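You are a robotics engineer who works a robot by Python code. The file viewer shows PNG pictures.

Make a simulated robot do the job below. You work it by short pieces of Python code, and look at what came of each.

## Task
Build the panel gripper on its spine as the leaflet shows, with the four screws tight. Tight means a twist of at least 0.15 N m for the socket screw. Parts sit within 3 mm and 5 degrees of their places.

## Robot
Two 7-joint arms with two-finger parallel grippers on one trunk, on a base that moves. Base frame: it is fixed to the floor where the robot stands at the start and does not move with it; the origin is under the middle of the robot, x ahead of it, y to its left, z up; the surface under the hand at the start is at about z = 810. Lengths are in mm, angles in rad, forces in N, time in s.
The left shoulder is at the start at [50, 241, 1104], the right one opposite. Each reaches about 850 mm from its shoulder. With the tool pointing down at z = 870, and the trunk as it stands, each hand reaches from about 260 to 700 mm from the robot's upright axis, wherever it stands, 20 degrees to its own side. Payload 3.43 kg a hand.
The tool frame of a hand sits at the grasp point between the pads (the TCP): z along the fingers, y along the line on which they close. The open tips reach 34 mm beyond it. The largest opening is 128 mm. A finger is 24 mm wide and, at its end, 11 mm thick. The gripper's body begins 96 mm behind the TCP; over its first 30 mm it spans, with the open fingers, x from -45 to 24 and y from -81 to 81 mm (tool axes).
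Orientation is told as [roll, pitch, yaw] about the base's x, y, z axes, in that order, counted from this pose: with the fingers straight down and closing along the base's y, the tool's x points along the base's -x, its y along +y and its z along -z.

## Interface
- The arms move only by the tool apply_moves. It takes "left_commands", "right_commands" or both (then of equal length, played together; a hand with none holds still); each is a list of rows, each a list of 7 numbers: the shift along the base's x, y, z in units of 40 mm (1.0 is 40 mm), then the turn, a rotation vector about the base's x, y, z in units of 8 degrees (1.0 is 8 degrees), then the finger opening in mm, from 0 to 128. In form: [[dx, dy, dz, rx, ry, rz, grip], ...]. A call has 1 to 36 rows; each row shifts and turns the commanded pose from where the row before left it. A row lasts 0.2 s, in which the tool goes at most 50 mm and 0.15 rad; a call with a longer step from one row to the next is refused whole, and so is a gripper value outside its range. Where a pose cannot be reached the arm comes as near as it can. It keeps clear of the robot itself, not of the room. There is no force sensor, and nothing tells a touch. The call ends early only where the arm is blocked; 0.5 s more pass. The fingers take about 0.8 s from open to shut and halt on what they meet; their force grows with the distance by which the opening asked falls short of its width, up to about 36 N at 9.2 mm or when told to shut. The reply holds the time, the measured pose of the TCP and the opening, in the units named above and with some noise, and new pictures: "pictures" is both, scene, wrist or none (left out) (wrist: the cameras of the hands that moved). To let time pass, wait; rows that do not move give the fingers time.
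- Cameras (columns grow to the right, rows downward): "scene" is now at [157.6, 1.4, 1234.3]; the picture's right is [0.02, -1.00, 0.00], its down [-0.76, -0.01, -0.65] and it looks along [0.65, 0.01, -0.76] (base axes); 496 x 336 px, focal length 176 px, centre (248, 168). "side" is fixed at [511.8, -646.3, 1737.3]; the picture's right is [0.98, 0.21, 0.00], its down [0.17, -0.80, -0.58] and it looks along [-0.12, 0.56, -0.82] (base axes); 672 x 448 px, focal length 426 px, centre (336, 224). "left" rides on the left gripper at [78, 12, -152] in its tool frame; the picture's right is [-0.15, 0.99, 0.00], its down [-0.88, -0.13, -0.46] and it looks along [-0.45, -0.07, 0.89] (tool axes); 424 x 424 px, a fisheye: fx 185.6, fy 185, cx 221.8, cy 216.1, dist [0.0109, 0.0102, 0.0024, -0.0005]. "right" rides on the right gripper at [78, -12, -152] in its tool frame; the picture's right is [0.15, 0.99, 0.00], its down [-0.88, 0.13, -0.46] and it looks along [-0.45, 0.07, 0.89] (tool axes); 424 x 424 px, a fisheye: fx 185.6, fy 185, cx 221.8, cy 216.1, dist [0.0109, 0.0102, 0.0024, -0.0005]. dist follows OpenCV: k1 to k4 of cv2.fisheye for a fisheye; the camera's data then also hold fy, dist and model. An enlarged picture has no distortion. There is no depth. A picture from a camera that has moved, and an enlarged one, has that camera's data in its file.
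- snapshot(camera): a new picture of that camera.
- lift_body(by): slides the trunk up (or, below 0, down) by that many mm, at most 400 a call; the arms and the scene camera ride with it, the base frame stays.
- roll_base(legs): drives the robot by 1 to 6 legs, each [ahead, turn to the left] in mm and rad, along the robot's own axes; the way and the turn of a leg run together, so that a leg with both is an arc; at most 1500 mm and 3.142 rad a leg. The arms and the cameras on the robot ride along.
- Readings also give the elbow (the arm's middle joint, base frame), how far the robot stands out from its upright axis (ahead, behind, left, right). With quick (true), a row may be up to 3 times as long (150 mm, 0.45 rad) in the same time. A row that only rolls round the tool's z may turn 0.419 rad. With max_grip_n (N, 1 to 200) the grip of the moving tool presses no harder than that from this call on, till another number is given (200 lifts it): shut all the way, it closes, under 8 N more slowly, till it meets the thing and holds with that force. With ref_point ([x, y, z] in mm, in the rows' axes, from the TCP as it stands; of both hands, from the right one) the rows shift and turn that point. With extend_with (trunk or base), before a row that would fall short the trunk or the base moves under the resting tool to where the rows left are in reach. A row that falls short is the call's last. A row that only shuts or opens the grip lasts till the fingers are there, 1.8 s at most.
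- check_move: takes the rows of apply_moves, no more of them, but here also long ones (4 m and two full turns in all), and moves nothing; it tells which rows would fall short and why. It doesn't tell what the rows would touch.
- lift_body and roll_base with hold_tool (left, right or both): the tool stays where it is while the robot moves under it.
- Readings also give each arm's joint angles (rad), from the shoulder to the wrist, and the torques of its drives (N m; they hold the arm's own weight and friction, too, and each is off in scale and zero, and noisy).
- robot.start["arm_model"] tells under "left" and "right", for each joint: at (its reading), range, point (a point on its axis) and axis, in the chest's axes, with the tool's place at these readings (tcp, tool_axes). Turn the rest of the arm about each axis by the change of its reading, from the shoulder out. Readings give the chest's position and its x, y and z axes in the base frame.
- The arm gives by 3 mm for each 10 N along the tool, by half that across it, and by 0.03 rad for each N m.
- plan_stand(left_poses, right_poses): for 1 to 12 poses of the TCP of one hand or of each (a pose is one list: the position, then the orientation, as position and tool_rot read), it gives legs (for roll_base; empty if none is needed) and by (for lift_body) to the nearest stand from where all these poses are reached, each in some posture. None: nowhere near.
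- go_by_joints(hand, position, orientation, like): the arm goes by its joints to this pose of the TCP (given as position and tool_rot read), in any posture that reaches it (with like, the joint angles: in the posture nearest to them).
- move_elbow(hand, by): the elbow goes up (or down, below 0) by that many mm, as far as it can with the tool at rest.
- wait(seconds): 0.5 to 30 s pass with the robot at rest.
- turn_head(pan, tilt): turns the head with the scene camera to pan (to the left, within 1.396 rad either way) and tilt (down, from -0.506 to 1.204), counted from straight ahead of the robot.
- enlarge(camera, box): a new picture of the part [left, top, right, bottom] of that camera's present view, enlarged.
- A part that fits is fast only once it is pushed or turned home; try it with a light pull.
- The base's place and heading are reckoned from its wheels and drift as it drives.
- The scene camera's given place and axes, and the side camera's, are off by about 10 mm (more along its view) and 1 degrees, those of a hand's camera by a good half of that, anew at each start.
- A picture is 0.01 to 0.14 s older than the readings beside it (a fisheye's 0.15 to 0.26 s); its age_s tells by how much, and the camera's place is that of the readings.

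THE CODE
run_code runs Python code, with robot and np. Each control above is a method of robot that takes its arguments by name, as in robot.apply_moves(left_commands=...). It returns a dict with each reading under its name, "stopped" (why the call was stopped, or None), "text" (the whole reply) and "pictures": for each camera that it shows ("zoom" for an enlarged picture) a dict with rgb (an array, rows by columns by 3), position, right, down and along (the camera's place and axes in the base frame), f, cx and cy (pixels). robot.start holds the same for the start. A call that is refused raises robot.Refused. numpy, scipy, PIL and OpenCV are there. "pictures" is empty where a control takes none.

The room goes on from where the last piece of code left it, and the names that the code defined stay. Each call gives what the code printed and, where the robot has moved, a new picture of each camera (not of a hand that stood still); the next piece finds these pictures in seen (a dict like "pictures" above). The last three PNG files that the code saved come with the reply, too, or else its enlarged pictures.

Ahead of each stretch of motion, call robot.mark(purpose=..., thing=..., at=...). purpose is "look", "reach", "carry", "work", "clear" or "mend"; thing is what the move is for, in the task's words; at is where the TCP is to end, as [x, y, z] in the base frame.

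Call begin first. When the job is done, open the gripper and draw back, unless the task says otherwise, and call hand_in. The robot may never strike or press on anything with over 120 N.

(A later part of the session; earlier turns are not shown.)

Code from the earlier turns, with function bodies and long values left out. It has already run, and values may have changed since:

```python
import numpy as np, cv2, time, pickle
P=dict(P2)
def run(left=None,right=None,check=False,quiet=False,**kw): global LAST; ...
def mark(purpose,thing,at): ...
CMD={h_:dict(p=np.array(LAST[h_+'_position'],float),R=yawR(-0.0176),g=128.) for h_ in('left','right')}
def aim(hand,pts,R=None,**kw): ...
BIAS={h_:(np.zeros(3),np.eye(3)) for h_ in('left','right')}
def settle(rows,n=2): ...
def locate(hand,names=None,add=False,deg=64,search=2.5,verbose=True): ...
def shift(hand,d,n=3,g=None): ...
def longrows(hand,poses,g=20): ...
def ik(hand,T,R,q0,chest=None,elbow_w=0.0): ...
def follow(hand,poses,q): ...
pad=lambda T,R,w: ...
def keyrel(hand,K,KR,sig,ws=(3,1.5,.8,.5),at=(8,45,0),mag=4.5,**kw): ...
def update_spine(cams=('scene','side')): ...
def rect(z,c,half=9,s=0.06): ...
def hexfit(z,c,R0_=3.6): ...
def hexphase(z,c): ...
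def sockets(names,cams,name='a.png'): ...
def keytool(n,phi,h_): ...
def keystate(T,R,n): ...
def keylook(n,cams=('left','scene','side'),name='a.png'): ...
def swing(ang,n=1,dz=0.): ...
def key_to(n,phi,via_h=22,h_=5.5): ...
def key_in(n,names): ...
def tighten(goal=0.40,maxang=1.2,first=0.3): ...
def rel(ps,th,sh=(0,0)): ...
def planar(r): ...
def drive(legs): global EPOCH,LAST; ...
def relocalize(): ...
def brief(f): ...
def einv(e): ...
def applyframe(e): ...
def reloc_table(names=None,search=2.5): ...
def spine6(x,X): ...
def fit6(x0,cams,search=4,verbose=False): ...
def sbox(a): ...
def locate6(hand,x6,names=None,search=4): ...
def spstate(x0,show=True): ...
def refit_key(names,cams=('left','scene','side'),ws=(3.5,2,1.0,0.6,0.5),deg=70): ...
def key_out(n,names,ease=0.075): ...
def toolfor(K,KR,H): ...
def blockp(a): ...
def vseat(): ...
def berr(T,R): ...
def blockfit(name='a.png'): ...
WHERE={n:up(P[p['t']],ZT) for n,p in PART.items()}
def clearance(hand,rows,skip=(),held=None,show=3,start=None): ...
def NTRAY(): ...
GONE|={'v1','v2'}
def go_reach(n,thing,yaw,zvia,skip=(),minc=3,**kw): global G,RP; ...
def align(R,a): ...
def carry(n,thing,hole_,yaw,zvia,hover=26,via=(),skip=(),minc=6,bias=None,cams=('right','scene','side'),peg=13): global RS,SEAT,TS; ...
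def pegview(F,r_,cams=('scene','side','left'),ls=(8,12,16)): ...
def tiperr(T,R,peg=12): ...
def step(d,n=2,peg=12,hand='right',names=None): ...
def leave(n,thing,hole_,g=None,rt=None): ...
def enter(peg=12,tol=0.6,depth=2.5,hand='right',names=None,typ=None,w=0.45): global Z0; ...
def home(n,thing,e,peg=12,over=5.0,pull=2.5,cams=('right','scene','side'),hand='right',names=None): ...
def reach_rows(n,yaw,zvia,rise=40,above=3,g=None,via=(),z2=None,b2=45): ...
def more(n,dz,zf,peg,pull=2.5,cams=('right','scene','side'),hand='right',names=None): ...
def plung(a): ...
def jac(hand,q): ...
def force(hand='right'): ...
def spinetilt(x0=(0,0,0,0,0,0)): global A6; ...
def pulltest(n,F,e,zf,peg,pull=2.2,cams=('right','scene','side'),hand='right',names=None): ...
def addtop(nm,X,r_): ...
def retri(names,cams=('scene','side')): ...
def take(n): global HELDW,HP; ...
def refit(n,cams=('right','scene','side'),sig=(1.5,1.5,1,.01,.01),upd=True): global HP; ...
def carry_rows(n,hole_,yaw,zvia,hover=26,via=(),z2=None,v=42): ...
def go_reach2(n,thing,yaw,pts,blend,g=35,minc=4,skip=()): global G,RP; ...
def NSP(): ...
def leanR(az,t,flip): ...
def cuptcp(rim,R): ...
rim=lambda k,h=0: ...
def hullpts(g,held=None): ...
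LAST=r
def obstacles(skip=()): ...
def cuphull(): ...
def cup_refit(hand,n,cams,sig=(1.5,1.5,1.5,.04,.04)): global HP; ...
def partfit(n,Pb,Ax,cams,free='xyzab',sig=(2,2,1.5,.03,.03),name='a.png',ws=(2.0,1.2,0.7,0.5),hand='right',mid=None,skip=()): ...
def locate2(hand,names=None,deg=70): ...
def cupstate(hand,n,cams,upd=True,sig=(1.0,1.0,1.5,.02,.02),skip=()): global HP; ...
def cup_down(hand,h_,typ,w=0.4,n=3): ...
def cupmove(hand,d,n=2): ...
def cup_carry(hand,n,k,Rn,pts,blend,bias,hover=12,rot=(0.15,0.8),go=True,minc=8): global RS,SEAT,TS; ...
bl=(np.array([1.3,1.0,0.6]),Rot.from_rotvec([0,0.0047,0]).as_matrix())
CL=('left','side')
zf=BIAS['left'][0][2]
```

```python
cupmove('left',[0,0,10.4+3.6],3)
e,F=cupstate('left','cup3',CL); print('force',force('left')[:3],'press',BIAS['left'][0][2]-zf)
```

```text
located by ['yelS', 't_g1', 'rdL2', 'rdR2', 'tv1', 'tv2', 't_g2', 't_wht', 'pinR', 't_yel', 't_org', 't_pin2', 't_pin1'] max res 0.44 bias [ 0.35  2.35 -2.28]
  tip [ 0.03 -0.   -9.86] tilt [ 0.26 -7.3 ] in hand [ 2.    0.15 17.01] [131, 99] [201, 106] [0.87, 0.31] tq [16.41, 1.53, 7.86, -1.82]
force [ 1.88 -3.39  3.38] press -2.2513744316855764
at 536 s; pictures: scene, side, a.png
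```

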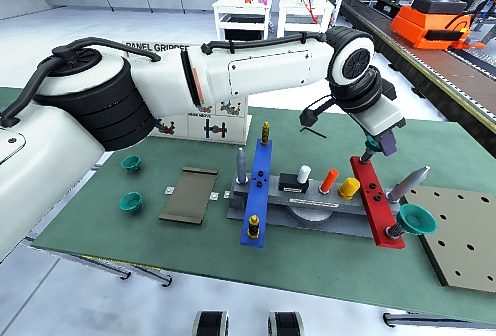

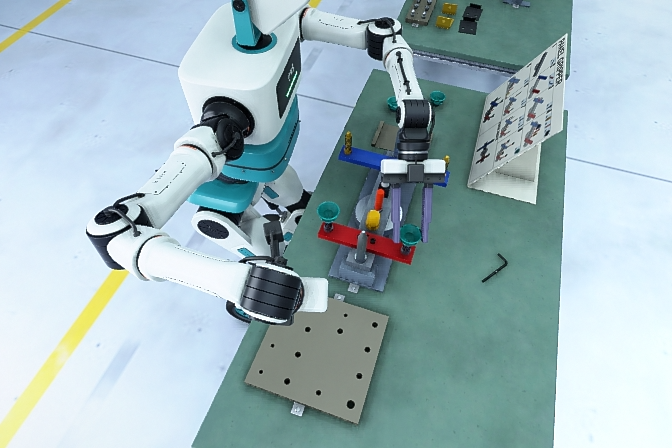

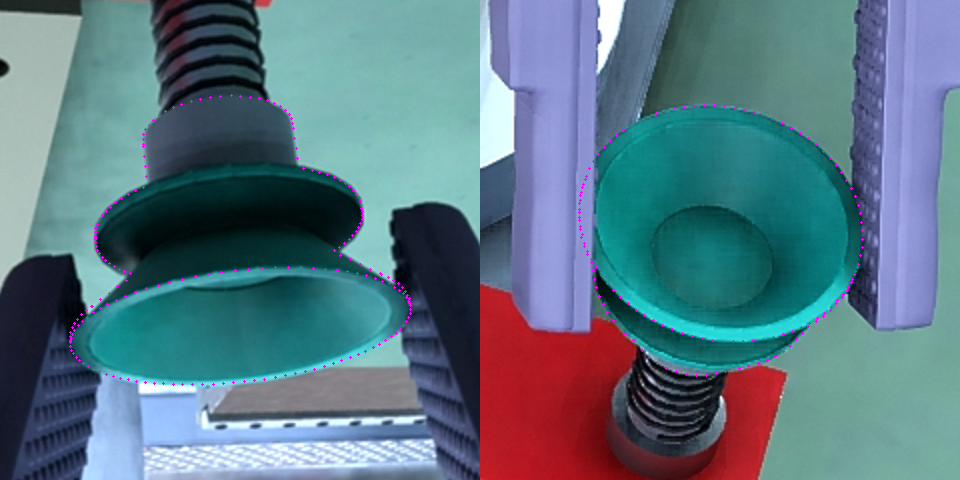

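```python
WHERE['cup3']=F['P'].copy(); GONE.add('mB')
def release_rows(hand,dz,W,Rn,blend=40,rot=(0.15,0.85),v=40,bias=None):
    rr=[[0,0,dz/40,0,0,0,72.0]]+[[0,0,0,0,0,0,72.0]]*2
    c0=dict(CMD[hand]); b0=BIAS[hand]
    if bias is not None: BIAS[hand]=bias
    CMD[hand]=dict(c0,p=c0['p']+[0,0,dz],g=72.0)
    T0=CMD[hand]['p']+BIAS[hand][0]; zt=CMD[hand]['R'][:,2]
    r2=aim(hand,[T0-zt*40+[0,0,30]]+list(W),R=Rn,v=v,blend=blend,rot=rot)
    CMD[hand]=c0; BIAS[hand]=b0
    return rr,r2
RG=leanR(10,35,0); TG=cuptcp(P['cup2'],RG)
rr,r2=release_rows('left',-3,[np.array([590,250,1060.]),np.array([585,520,960.]),TG+[-10,-2,26]],RG,bias=bl,rot=(0.15,0.85))
clearance('left',rr+r2,skip=('cup3','cup2'),show=5)
print(robot.check_move(left_commands=rr+r2)['text'])
```

```text
rows 25 clearance [('w1', (26.4, 3)), ('wht', (37.4, 2)), ('org', (39.8, 0)), ('pin1', (40.2, 13)), ('pin2', (42.2, 2))]
every row is in reach
at 536 s; pictures: scene, side
```

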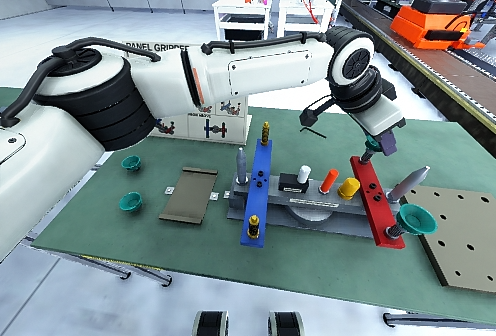

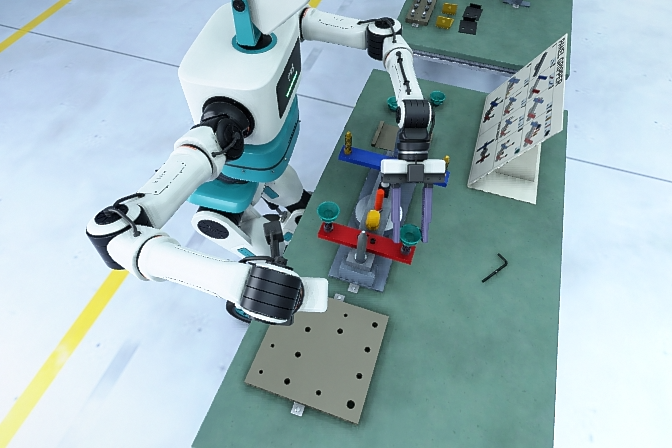

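```python
mark('clear','suction cup',CMD['left']['p']+bl[0])
run(left=rr,quiet=True)
mark('reach','suction cup',TG)
r=run(left=settle(r2,2)); print(r['left_joint angles'],r['left_elbow'])
BIAS['left']=bl
T,R=locate('left',['cup2'],deg=70,search=5)
F=partfit('cup2',P['cup2'],np.array([0,0,1.]),('left',),free='xyz',sig=(1.5,1.5,.3,.001,.001),hand='left')
print(F['P'],P['cup2'],F['n'],F['N'],F['rms'])
```

```text
t=542.1 left at [592.3 560.2 873.4] rot [0.002, -0.612, 0.173] err [0.3  0.2  1.14] mrad [ 2.  4. -0.] w=72.1 chestz=1104.9 
[1.798, 1.285, -1.958, 2.084, 0.983, -1.075, 1.14] [234.3, 730.0, 1119.3]
pnp ('left', 542.1) 1 [ 0.45  0.81  0.89  0.37 -0.37  0.14] sd [0.81 0.18 0.55] rms px 0.02
true [591.34 561.12 874.18] [  0.04 -34.95   9.88] bias [-0.66  1.12  1.92] [ 0.4  5.7 -1.8]
[612.56 564.7  833.77] [612.33 564.59 833.75] [151] [164] [0.43]
at 542 s; pictures: scene, left, side, a.png
```

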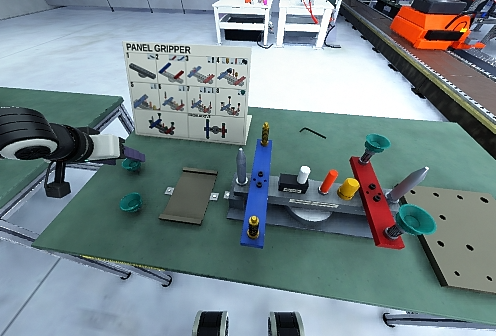

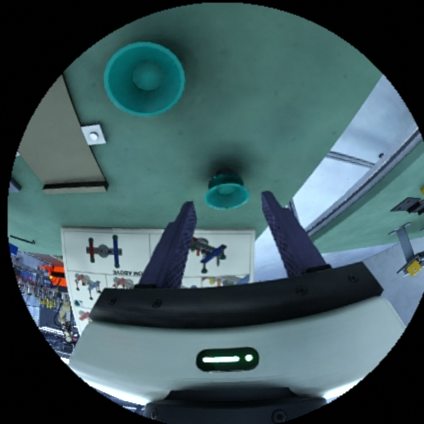

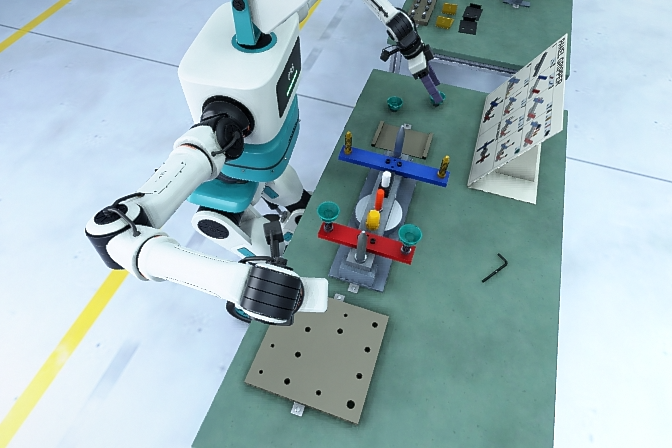

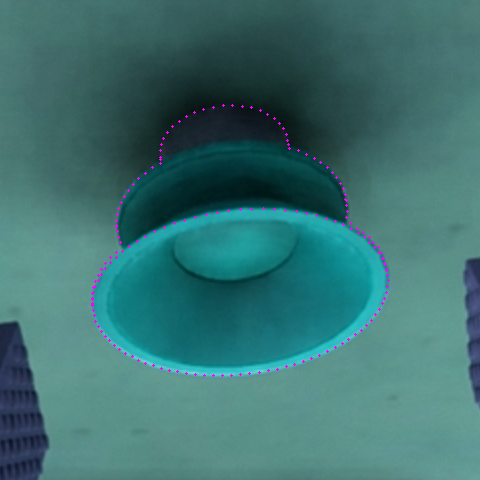

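```python
T,R=locate('left',['cup2','cup1'],deg=70,search=3)
TG=cuptcp(P['cup2'],RG)+[-0.5,-0.5,-0.6]
rows=aim('left',[TG],R=RG,n=4)
if clearance('left',rows,skip=('cup2',))>10:
    mark('reach','suction cup',TG)
    r=run(left=settle(rows,1)+[[0,0,0,0,0,0,0.0]])
    T,R=locate('left',['cup1'],deg=70,search=3)
    F=partfit('cup2',P['cup2'],np.array([0,0,1.]),('left',),sig=(1.5,1.5,.7,.02,.02),hand='left')
    HP=(R.T@(F['P']-T),R.T@F['Ax']); print(F['P'],F['Ax'],HP,F['n'],F['N'],F['rms'])
    GONE.add('cup2')
    pts=[('rel',[0,-2,60]),('at',[630,330,1040]),('z',1045)]
    cup_carry('left','cup2','nB',leanR(-28,35,0),pts,45,bl,rot=(0.12,0.8),go=False)
```

```text
pnp ('left', 542.1) 2 [-0.01  0.67  1.09  0.25 -0.05  0.98] sd [0.07 0.13 0.14] rms px 0.02
true [590.88 560.97 874.38] [  0.03 -34.93   9.93] bias [-1.12  0.98  2.12] [ 0.3  6.  -0.9]
rows 4 clearance [('cup1', (50.7, 3)), ('leaflet', (117.3, 3)), ('pin1', (231.2, 0))]
t=544.3 left at [604.5 562.3 843.8] rot [0.0, -0.621, 0.173] err [ 0.59  0.78 -0.34] mrad [ 2. -4. -2.] w=50.5 chestz=1103.6 
pnp ('left', 544.3) 1 [-0.06 -0.59  0.24 -0.21  0.33  0.75] sd [0.3  0.49 0.82] rms px 0.01
true [604.03 561.46 843.77] [  0.06 -35.42   9.88] bias [ 0.12 -0.06 -0.37] [ 2.4 -1.1 -2.3]
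[612.61 563.16 833.24] [-0.   -0.02  1.  ] (array([-1.02,  0.18, 13.65]), array([-0.58, -0.02, -0.82])) [156] [183] [0.33]
rows 16 clearance [('g1', (11.7, 15)), ('cup1', (51.3, 0)), ('pin1', (67.6, 11)), ('blue', (84.2, 15)), ('sLb', (92.1, 15))]
every row is in reach
at 544 s; pictures: scene, left, side, a.png
```

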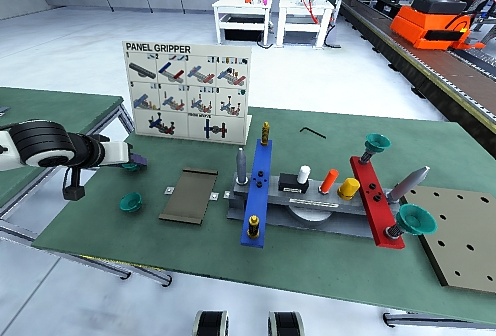

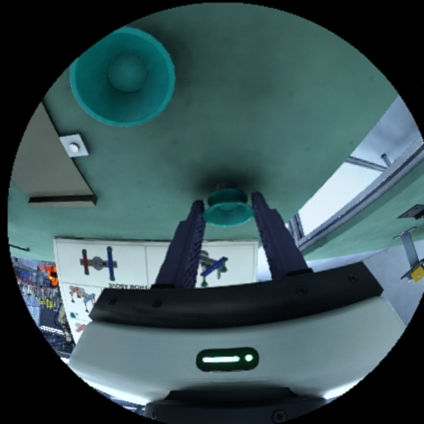

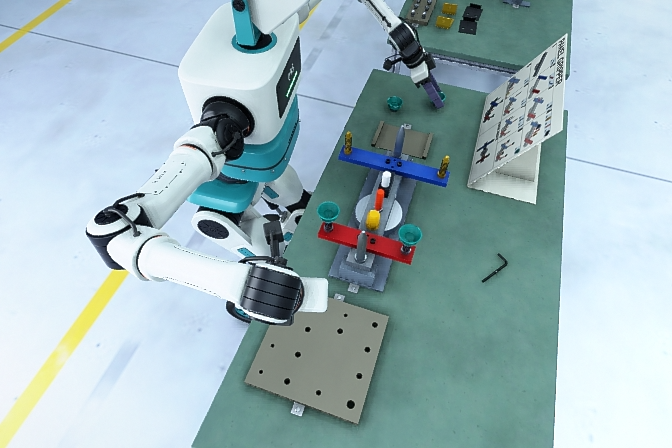

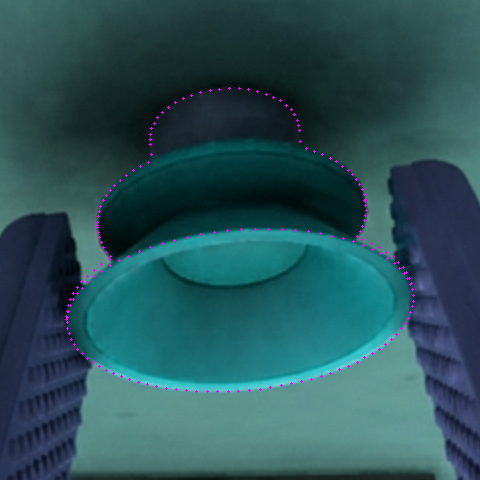

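```python
ok=cup_carry('left','cup2','nB',leanR(-28,35,0),pts,45,bl,rot=(0.12,0.8))
if ok:
    e,F=cupstate('left','cup2',('left','side'),sig=(1.5,1.5,1.5,.03,.03))
    clearance('left',shift('left',[0,0,-24]),skip=('cup2','g1'),held=cuphull(),show=4)
```

```text
rows 16 clearance [('g1', (11.7, 15)), ('cup1', (51.3, 0)), ('pin1', (67.6, 11)), ('blue', (84.2, 15)), ('sLb', (92.1, 15))]
every row is in reach
t=548.2 left at [ 632.4  163.7 1022.4] rot [-0.024, -0.617, -0.475] err [ 1.57 -0.5   2.77] mrad [-1.  2. -0.] w=50.5 chestz=1104.2 
[1.962, 0.307, -1.705, 1.646, 1.471, -1.112, 0.929] [412.5, 515.3, 1217.0] [14.8, 2.1, 6.07, -3.17, -0.48, 0.29, 0.12]
  located by ['bdR2', 'bdL2', 'pinL', 'nB'] max res 0.28 bias [0.48 0.5  2.3 ]
  tip [-0.63 -0.53 13.49] tilt [ 3.71 -3.19] in hand [-1.16  0.18 14.01] [148, 51] [183, 61] [0.44, 0.51] tq [14.8, 2.1, 6.07, -3.17]
rows 3 clearance [('pin1', (47.7, 2)), ('blue', (61.7, 2)), ('g2', (83.8, 1)), ('sLb', (85.6, 2))]
at 548 s; pictures: scene, left, side, a.png
```

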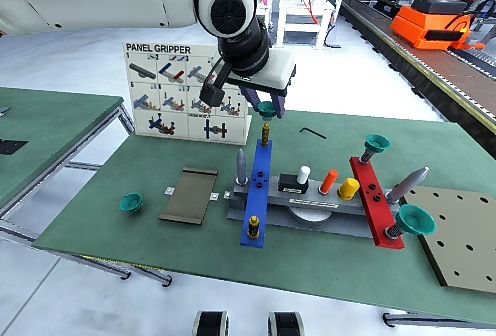

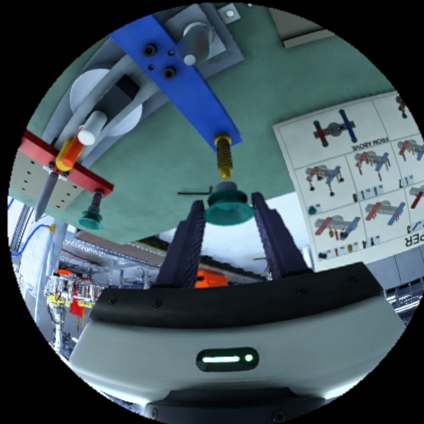

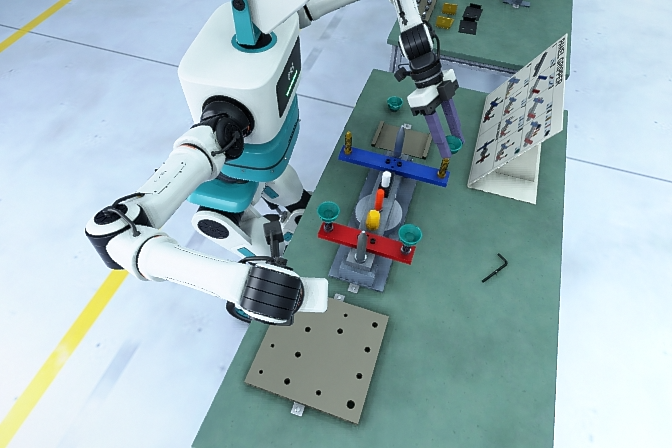

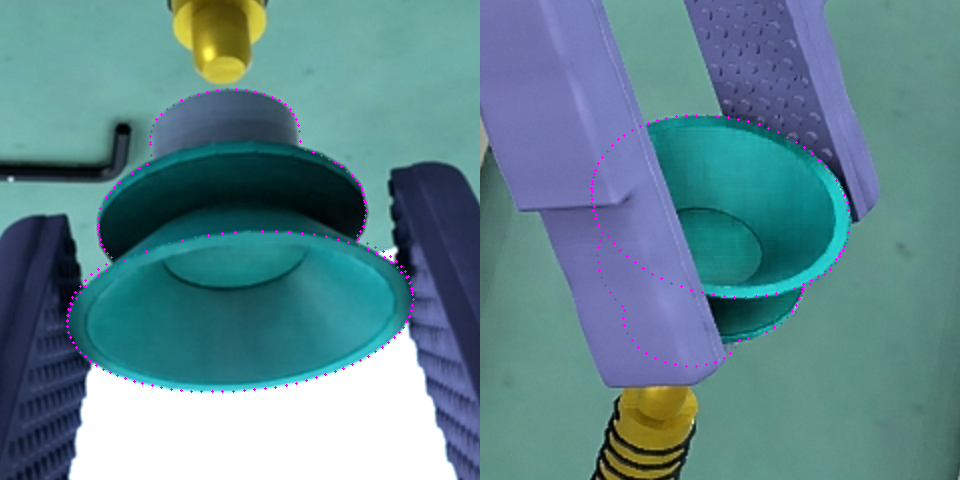

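```python
CL=('left','side','scene')
e,F=cupstate('left','cup2',CL)
cup_down('left',2.8,np.array([0.6,1.0,0.8]),w=0.4)
e,F=cupstate('left','cup2',CL)
```

```text
located by ['bdR2', 'bdL2', 'pinL', 'nB'] max res 0.31 bias [0.47 0.48 2.3 ]
  tip [-0.65 -0.47 13.54] tilt [ 4.1  -5.45] in hand [-1.19  0.2  13.99] [143, 54, 99] [183, 60, 113] [0.44, 0.47, 0.46] tq [14.8, 2.1, 6.07, -3.17]
  located by ['pinR', 'bdR2', 'bdL2', 'pinL'] max res 0.27 bias [0.75 0.99 1.14]
  tip [0.25 0.41 2.01] tilt [ 0.93 -4.28] in hand [-1.19  0.16 14.2 ] [140, 51, 87] [182, 60, 104] [0.6, 0.53, 0.68] tq [14.76, 1.4, 6.4, -2.83]
at 549 s; pictures: scene, left, side, a.png
```

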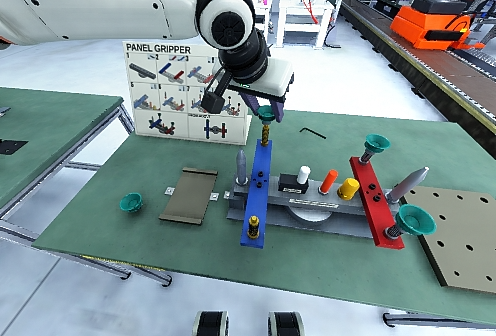

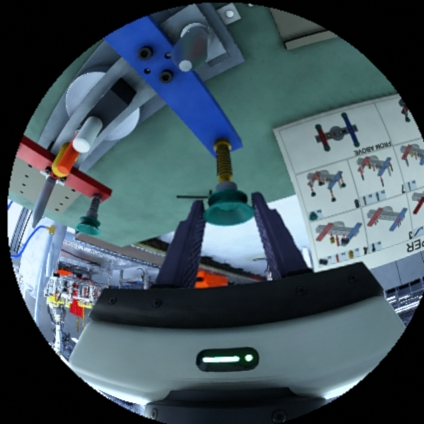

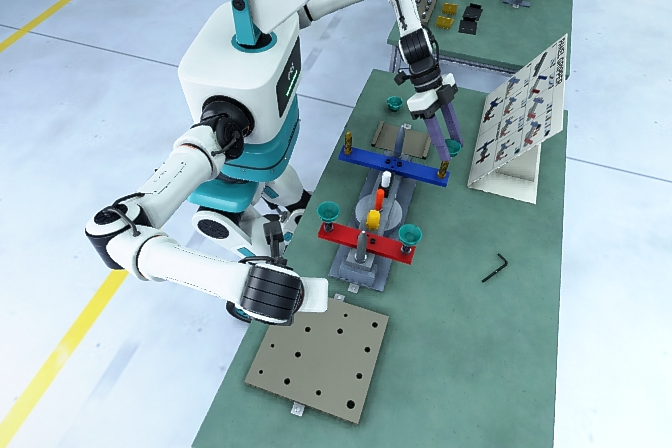

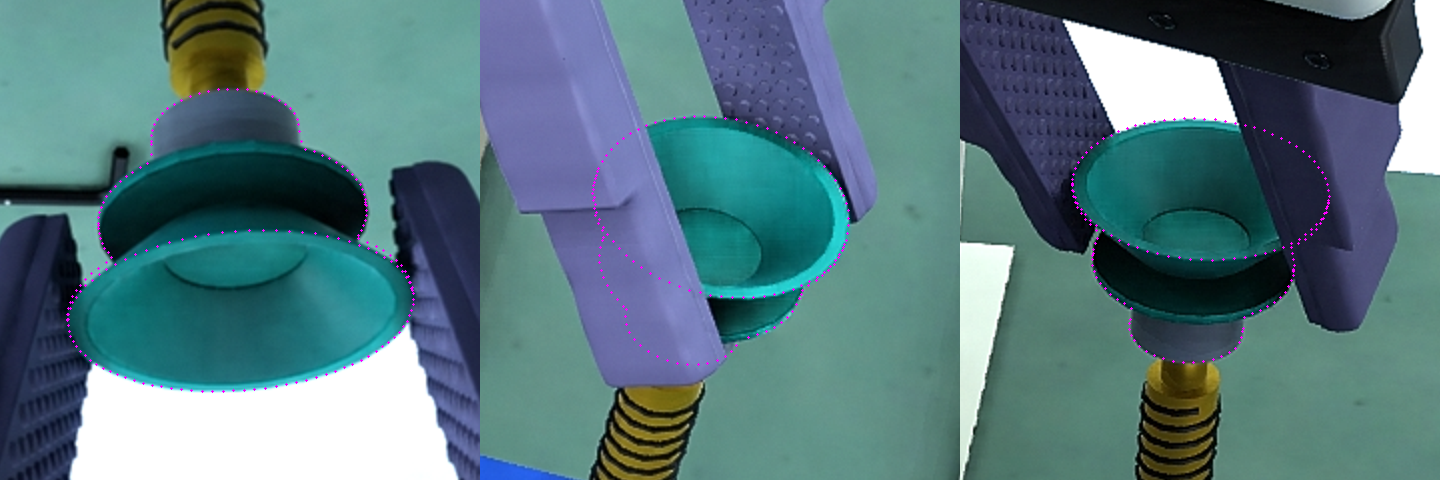

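```python
zf=BIAS['left'][0][2]-0.7; tq0=np.array(LAST['left_joint torques'])
mark('work','suction cup',TS)
run(left=settle(shift('left',[-0.3,-0.3,-5.3],n=2)+shift('left',[0,0,-6-6],n=3),2),quiet=True)
e,F=cupstate('left','cup2',CL); print('force',force('left')[:3],'press',BIAS['left'][0][2]-zf)
print(spinetilt())
```

```text
located by ['pinR', 'bdR2', 'pinL'] max res 0.07 bias [0.74 1.   6.29]
  tip [ 0.07  0.03 -9.92] tilt [-3.07 -1.48] in hand [-1.13  0.18 14.04] [146, 52, 88] [183, 61, 97] [0.51, 0.42, 0.36] tq [11.08, 0.99, 3.35, -1.91]
force [ 0.29  0.25 -7.42] press 5.8534587916073635
spine6 [ 0.02 -0.03 -0.04 -0.35 -0.26  0.24] 14 rms 0.33 sd [0.06 0.04 0.05 0.34 0.68 0.27]
spine6 [-0.02 -0.02 -0.03 -0.38  0.25  0.1 ] 14 rms 0.16 sd [0.06 0.04 0.05 0.33 0.62 0.25]
[-0.02 -0.02 -0.03 -0.38  0.25  0.1 ]
at 551 s; pictures: scene, left, side, a.png
```

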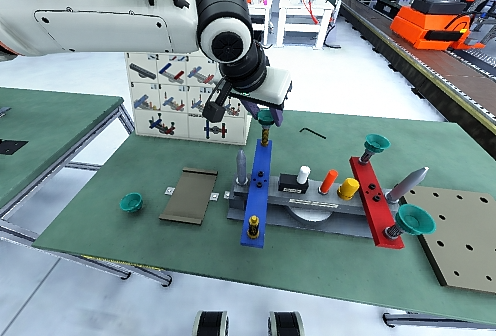

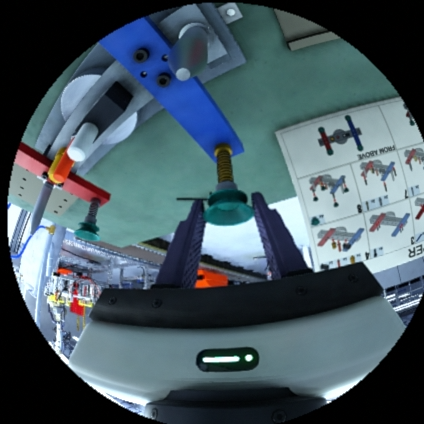

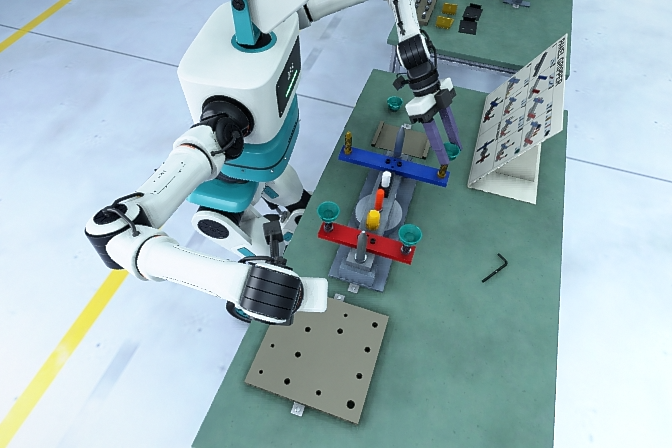

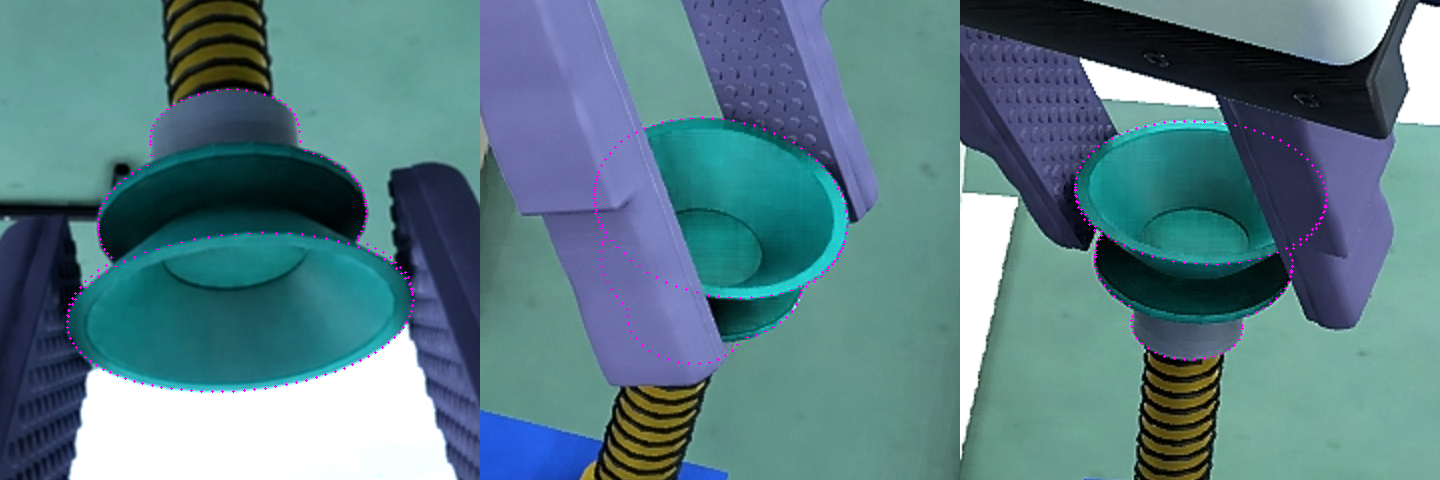

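```python
cupmove('left',[0,0,-4.0],2)
e,F=cupstate('left','cup2',CL); print('force',force('left')[:3],'press',BIAS['left'][0][2]-zf)
print(spinetilt())
```

```text
located by ['bdR2', 'pinL'] max res 0.05 bias [0.94 1.   9.46]
  tip [ -0.13   0.22 -10.34] tilt [ 2.57 -2.8 ] in hand [-1.07  0.21 13.57] [138, 45, 68] [188, 60, 103] [0.68, 0.42, 0.88] tq [8.5, 1.42, 1.67, -0.88]
force [ -1.44   2.31 -11.42] press 9.024040663670188
spine6 [ 0.02 -0.06 -0.06 -0.28 -0.    0.26] 14 rms 0.3 sd [0.06 0.04 0.05 0.34 0.67 0.26]
spine6 [-0.04 -0.05 -0.04 -0.25  0.72  0.1 ] 14 rms 0.14 sd [0.06 0.04 0.05 0.33 0.62 0.25]
[-0.04 -0.05 -0.04 -0.25  0.72  0.1 ]
at 552 s; pictures: scene, side, a.png
```

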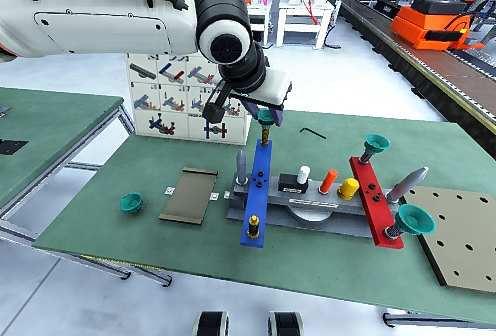

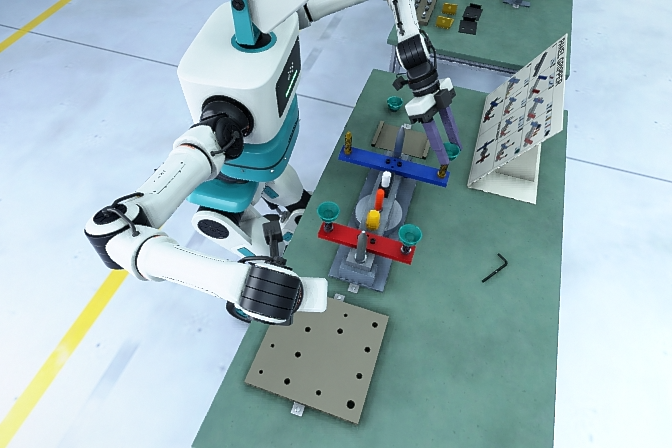

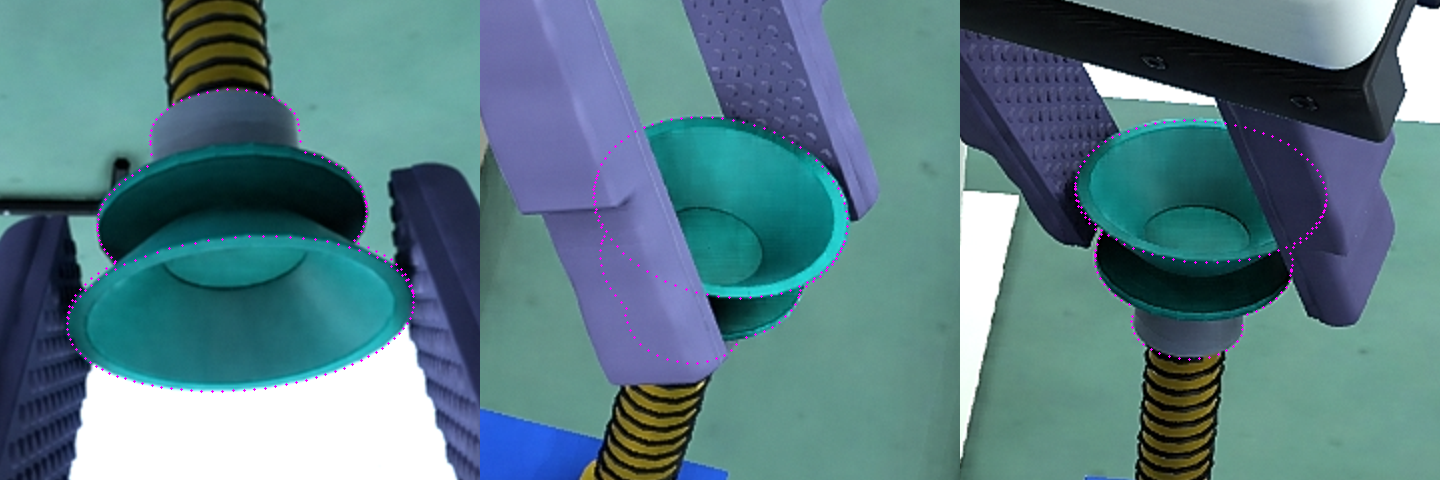

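```python
cupmove('left',[0,0,-2.0],1)
print('force',force('left')[:3]); print(spinetilt())
cupmove('left',[0,0,11.5+2.6],3)
e,F=cupstate('left','cup2',CL); print('force',force('left')[:3],'press',BIAS['left'][0][2]-zf)
print(spinetilt())
```

```text
force [ -2.33   2.49 -15.32]
spine6 [ 0.04 -0.02 -0.06 -0.57  0.02  0.19] 13 rms 0.3 sd [0.06 0.04 0.05 0.37 0.69 0.27]
spine6 [-0.01 -0.   -0.03 -0.49  0.68  0.06] 14 rms 0.16 sd [0.06 0.04 0.05 0.33 0.62 0.25]
[-0.01 -0.   -0.03 -0.49  0.68  0.06]
  located by ['pinR', 'bdR2', 'pinL'] max res 0.1 bias [ 1.    1.07 -1.58]
  tip [ 0.18  0.14 -9.79] tilt [-2.31 -1.34] in hand [-1.15  0.19 14.03] [146, 52, 89] [182, 61, 96] [0.52, 0.49, 0.41] tq [17.3, 3.44, 8.29, -4.31]
force [0.98 2.47 5.59] press -2.0133718114515657
spine6 [ 0.05 -0.03 -0.06 -0.46 -0.81  0.28] 13 rms 0.41 sd [0.06 0.04 0.05 0.39 0.72 0.28]
spine6 [-0.01 -0.   -0.02 -0.41  0.05  0.13] 14 rms 0.17 sd [0.06 0.04 0.05 0.34 0.63 0.25]
[-0.01 -0.   -0.02 -0.41  0.05  0.13]
at 554 s; pictures: scene, side, a.png
```

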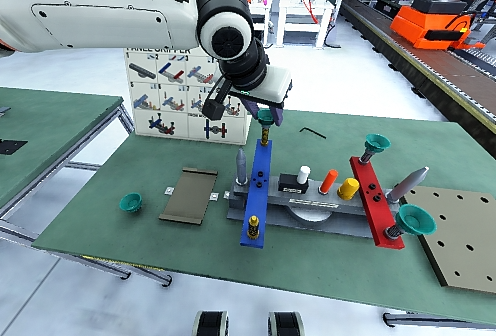

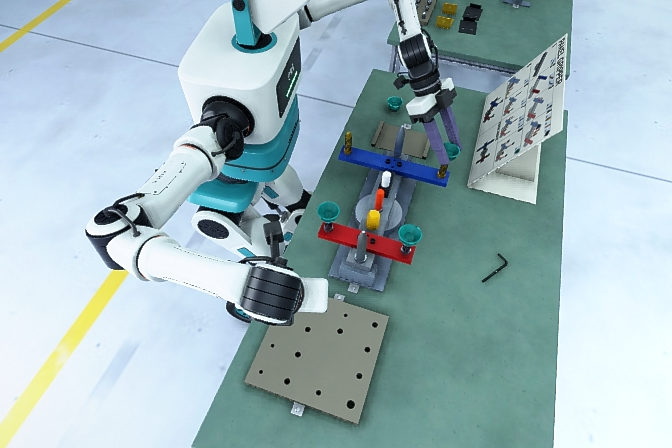

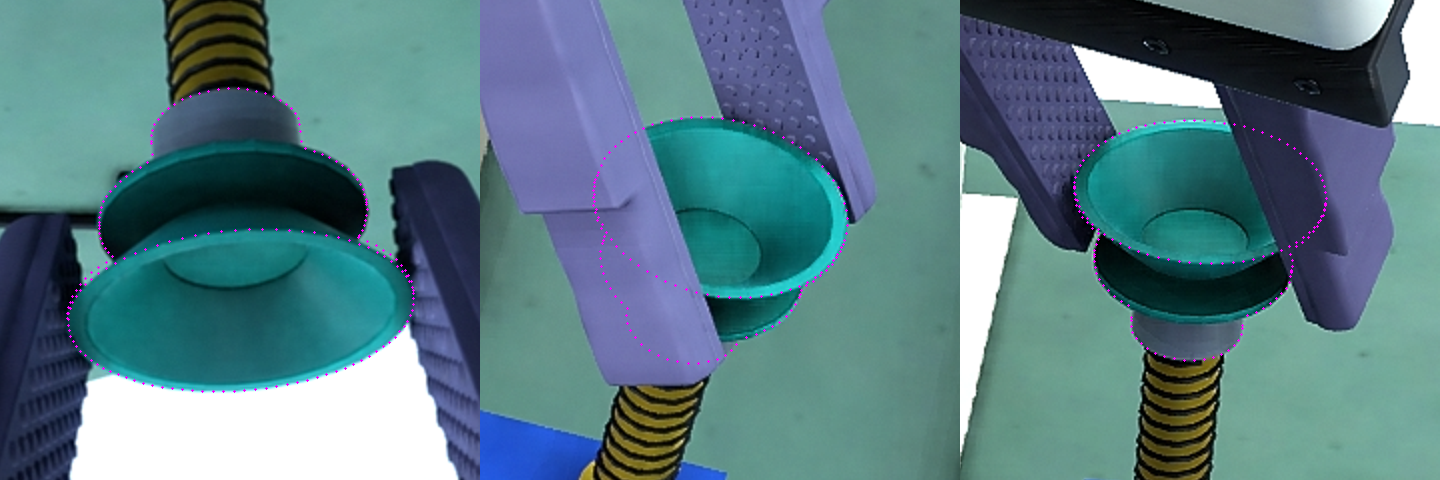

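```python
WHERE['cup2']=F['P'].copy(); GONE.add('nB')
RG=leanR(0,22,0); TG=cuptcp(P['cup1'],RG)
rr,r2=release_rows('left',-2.2,[np.array([560,330,1050.]),np.array([475,490,950.]),TG+[-6,0,26]],RG,bias=bl,rot=(0.15,0.85))
clearance('left',rr+r2,skip=('cup1','cup2'),show=5)
print(robot.check_move(left_commands=rr+r2)['text'])
for az in (-30,-45,-60):
    Rn=leanR(az,22,0)
    lr=longrows('left',[(np.array([560,330,1050.]),RG),(TG,RG),(np.array([420,330,1040.]),Rn),(cuptcp(P['nF']+[0,0,60],Rn),Rn),(cuptcp(P['nF']+[0,0,10],Rn),Rn)],g=50)
    print(az,robot.check_move(left_commands=lr)['text'])
```

```text
rows 19 clearance [('g1', (26.4, 3)), ('pin1', (40.1, 8)), ('blue', (69.5, 0)), ('block', (80.5, 3)), ('wht', (81.5, 2))]
every row is in reach
-30 every row is in reach
-45 every row is in reach
-60 every row is in reach
at 554 s; pictures: scene, side
```

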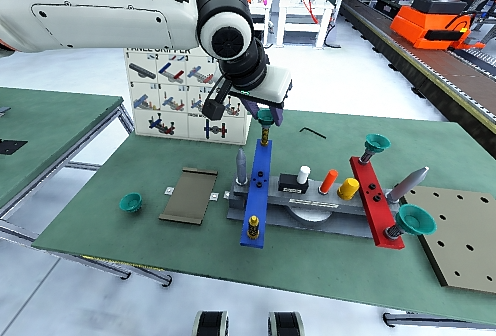

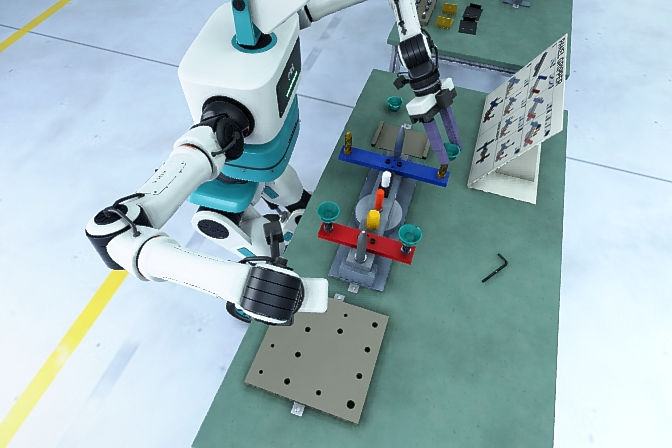

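```python
cl=clearance('left',rr+r2,skip=('cup1',),show=3)
if cl>5:
    mark('clear','suction cup',CMD['left']['p']+bl[0])
    run(left=rr,quiet=True)
    mark('reach','suction cup',TG)
    r=run(left=settle(r2,2)); print(r['left_joint angles'],r['left_elbow'])
    BIAS['left']=bl
    T,R=locate('left',['cup1'],deg=70,search=5)
    F=partfit('cup1',P['cup1'],np.array([0,0,1.]),('left',),free='xyz',sig=(1.5,1.5,.3,.001,.001),hand='left')
    print(F['P'],P['cup1'],F['n'],F['N'],F['rms'])
```

```text
rows 19 clearance [('cup2', (9.3, 0)), ('g1', (26.4, 3)), ('pin1', (40.1, 8))]
t=557.9 left at [465.4 506.1 874.5] rot [0.001, -0.389, -0.002] err [0.02 2.06 0.51] mrad [ 1. -0. -2.] w=71.4 chestz=1104.3 
[1.852, 1.431, -1.916, 2.416, 1.215, -1.281, 1.021] [189.2, 742.4, 1116.3]
pnp ('left', 557.9) 1 [ 0.29  0.64  0.24  0.27 -0.16  0.09] sd [0.65 0.15 0.66] rms px 0.01
true [466.3  506.56 874.8 ] [ -0.07 -22.16  -0.04] bias [0.91 2.51 0.81] [-1.1  1.9 -1.1]
[478.43 505.11 834.11] [478.68 505.04 833.76] [129] [148] [0.45]
at 558 s; pictures: scene, left, side, a.png
```

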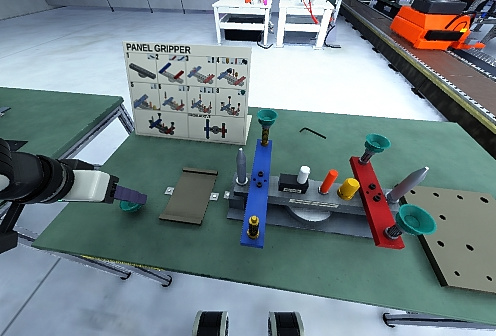

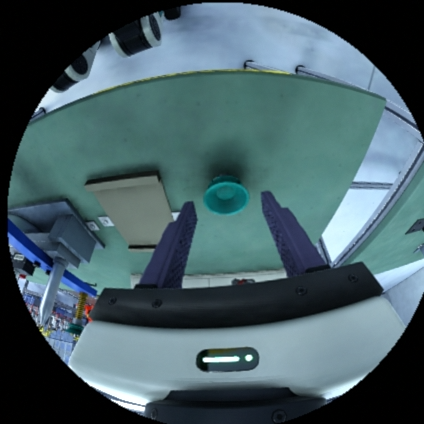

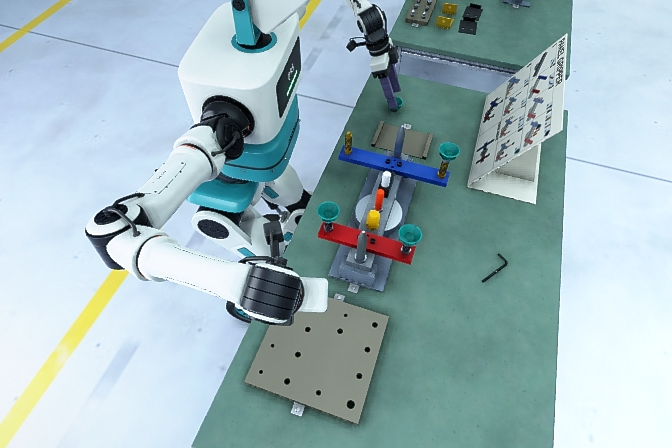

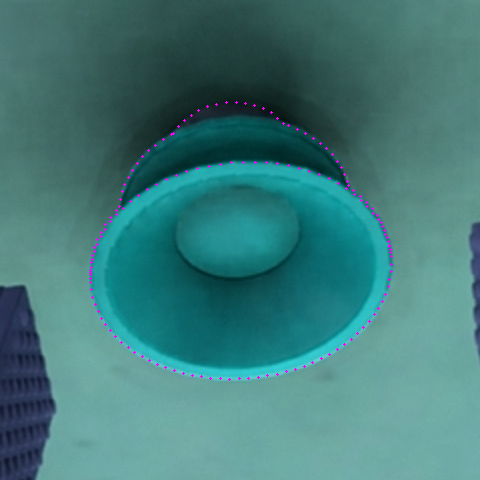

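```python
TG=cuptcp(F['P'],RG)+[0,0.4,-0.3]
rows=aim('left',[TG],R=RG,n=4)
mark('reach','suction cup',TG)
r=run(left=settle(rows,1)+[[0,0,0,0,0,0,0.0]])
T,R=locate('left',['cup1'],deg=70,search=3)
F=partfit('cup1',P['cup1'],np.array([0,0,1.]),('left',),sig=(1.5,1.5,.7,.02,.02),hand='left')
HP=(R.T@(F['P']-T),R.T@F['Ax']); print(F['P'],F['Ax'],HP,F['n'],F['N'],F['rms'])
GONE.add('cup1')
pts=[('rel',[-2,-2,60]),('at',[410,310,1035]),('z',1040)]
cup_carry('left','cup1','nF',leanR(-50,22,0),pts,45,bl,rot=(0.12,0.8),go=False)
```

```text
t=560.0 left at [473.8 505.  847.6] rot [0.001, -0.389, -0.002] err [ 2.28  2.01 -0.23] mrad [-0. -3. -3.] w=49.8 chestz=1106.6 
pnp ('left', 560.0) 1 [ 0.6   0.75  0.63  0.11 -0.12  0.04] sd [0.73 0.08 0.65] rms px 0.01
true [474.39 504.88 847.95] [ -0.02 -22.1   -0.1 ] bias [2.87 1.89 0.12] [-1.4  0.2 -3. ]
[479.08 505.05 833.42] [-0.   -0.01  1.  ] (array([ 1.12,  0.18, 15.23]), array([-0.37, -0.01, -0.93])) [130] [157] [0.37]
rows 14 clearance [('g2', (11.8, 13)), ('pin1', (76.7, 10)), ('blue', (84.3, 13)), ('sLf', (89.1, 13)), ('block', (100.2, 12))]
every row is in reach
at 560 s; pictures: scene, left, side, a.png
```

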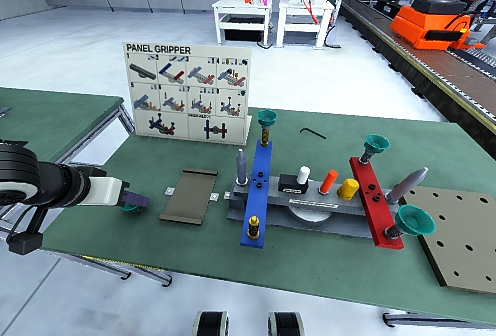

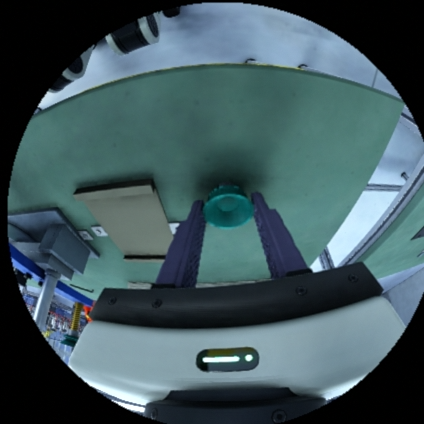

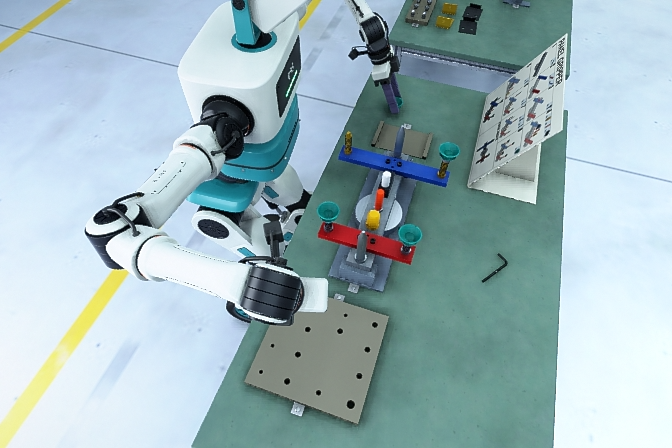

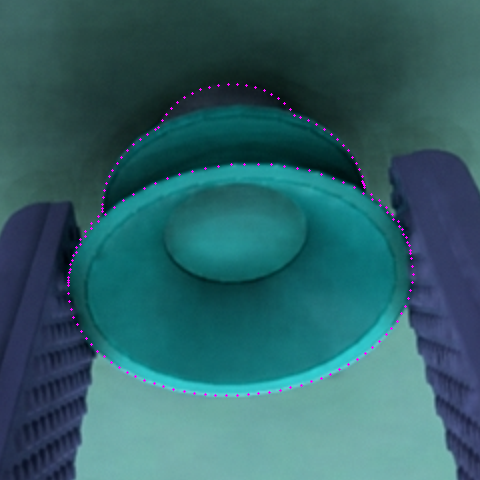

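```python
ok=cup_carry('left','cup1','nF',leanR(-62,22,0),pts,45,bl,rot=(0.12,0.8))
CL=('left','side')
if ok:
    e,F=cupstate('left','cup1',CL,sig=(1.5,1.5,1.5,.03,.03))
```

```text
rows 15 clearance [('g2', (11.8, 14)), ('pin1', (74.0, 11)), ('blue', (84.3, 14)), ('sLf', (88.7, 14)), ('block', (93.7, 14))]
every row is in reach
t=563.7 left at [ 378.6  196.7 1025.6] rot [0.0, -0.383, -1.083] err [0.25 1.28 1.94] mrad [ 1. -2. -1.] w=48.9 chestz=1104.9 
[2.19, 0.511, -1.58, 2.267, 1.936, -1.152, 0.684] [358.3, 570.4, 1264.8] [10.21, 1.6, 4.76, -4.31, -0.2, 0.18, 0.13]
  located by ['t_yel', 't_org', 'rdR2', 'rdL2', 'bdR2', 'bdL2', 'pinL'] max res 0.34 bias [-0.57  1.45  1.56]
  tip [-1.55  0.67 13.01] tilt [-8.7  -7.26] in hand [ 1.07  0.08 15.2 ] [128, 98] [160, 102] [0.7, 0.45] tq [10.21, 1.6, 4.76, -4.31]
at 564 s; pictures: scene, left, side, a.png
```

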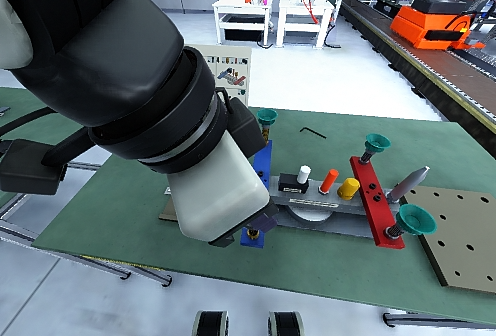

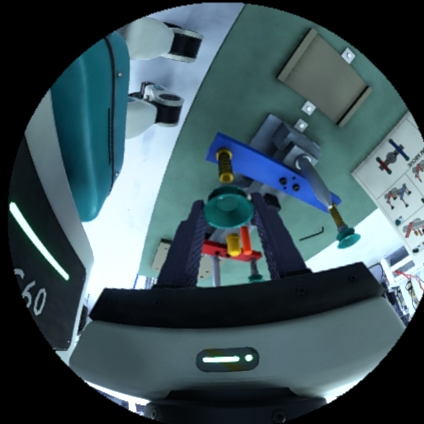

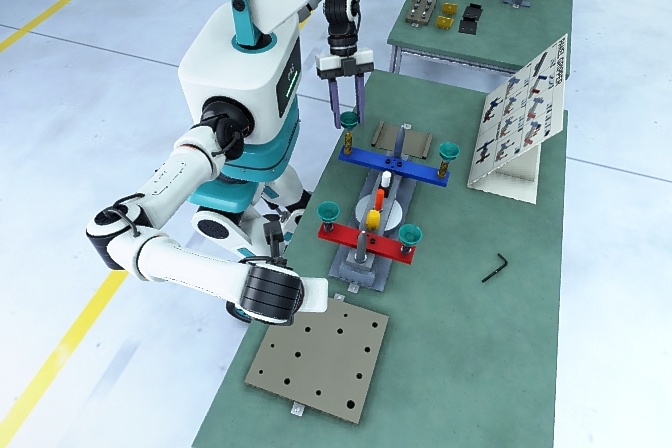

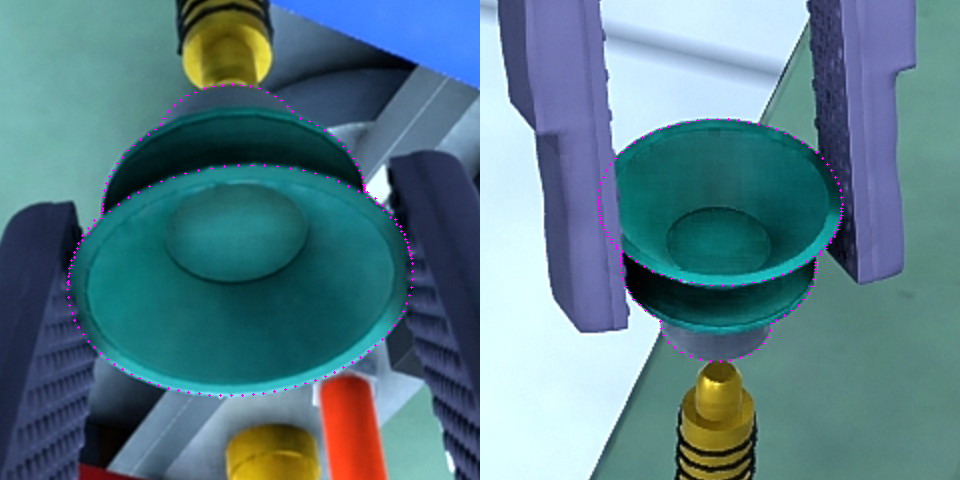

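```python
cup_down('left',2.8,np.array([0.4,1.6,0.3]),w=0.45)
e,F=cupstate('left','cup1',CL)
```

```text
located by ['t_yel', 'rdR2', 'rdL2', 'yelS', 'bdR2', 'bdL2', 'pinL'] max res 0.5 bias [-0.38  2.29  1.25]
  tip [-0.39  0.6   2.85] tilt [2.63 0.02] in hand [ 1.03 -0.01 15.45] [125, 87] [162, 99] [0.68, 0.45] tq [10.44, 1.18, 4.77, -4.13]
at 565 s; pictures: scene, left, side, a.png
```

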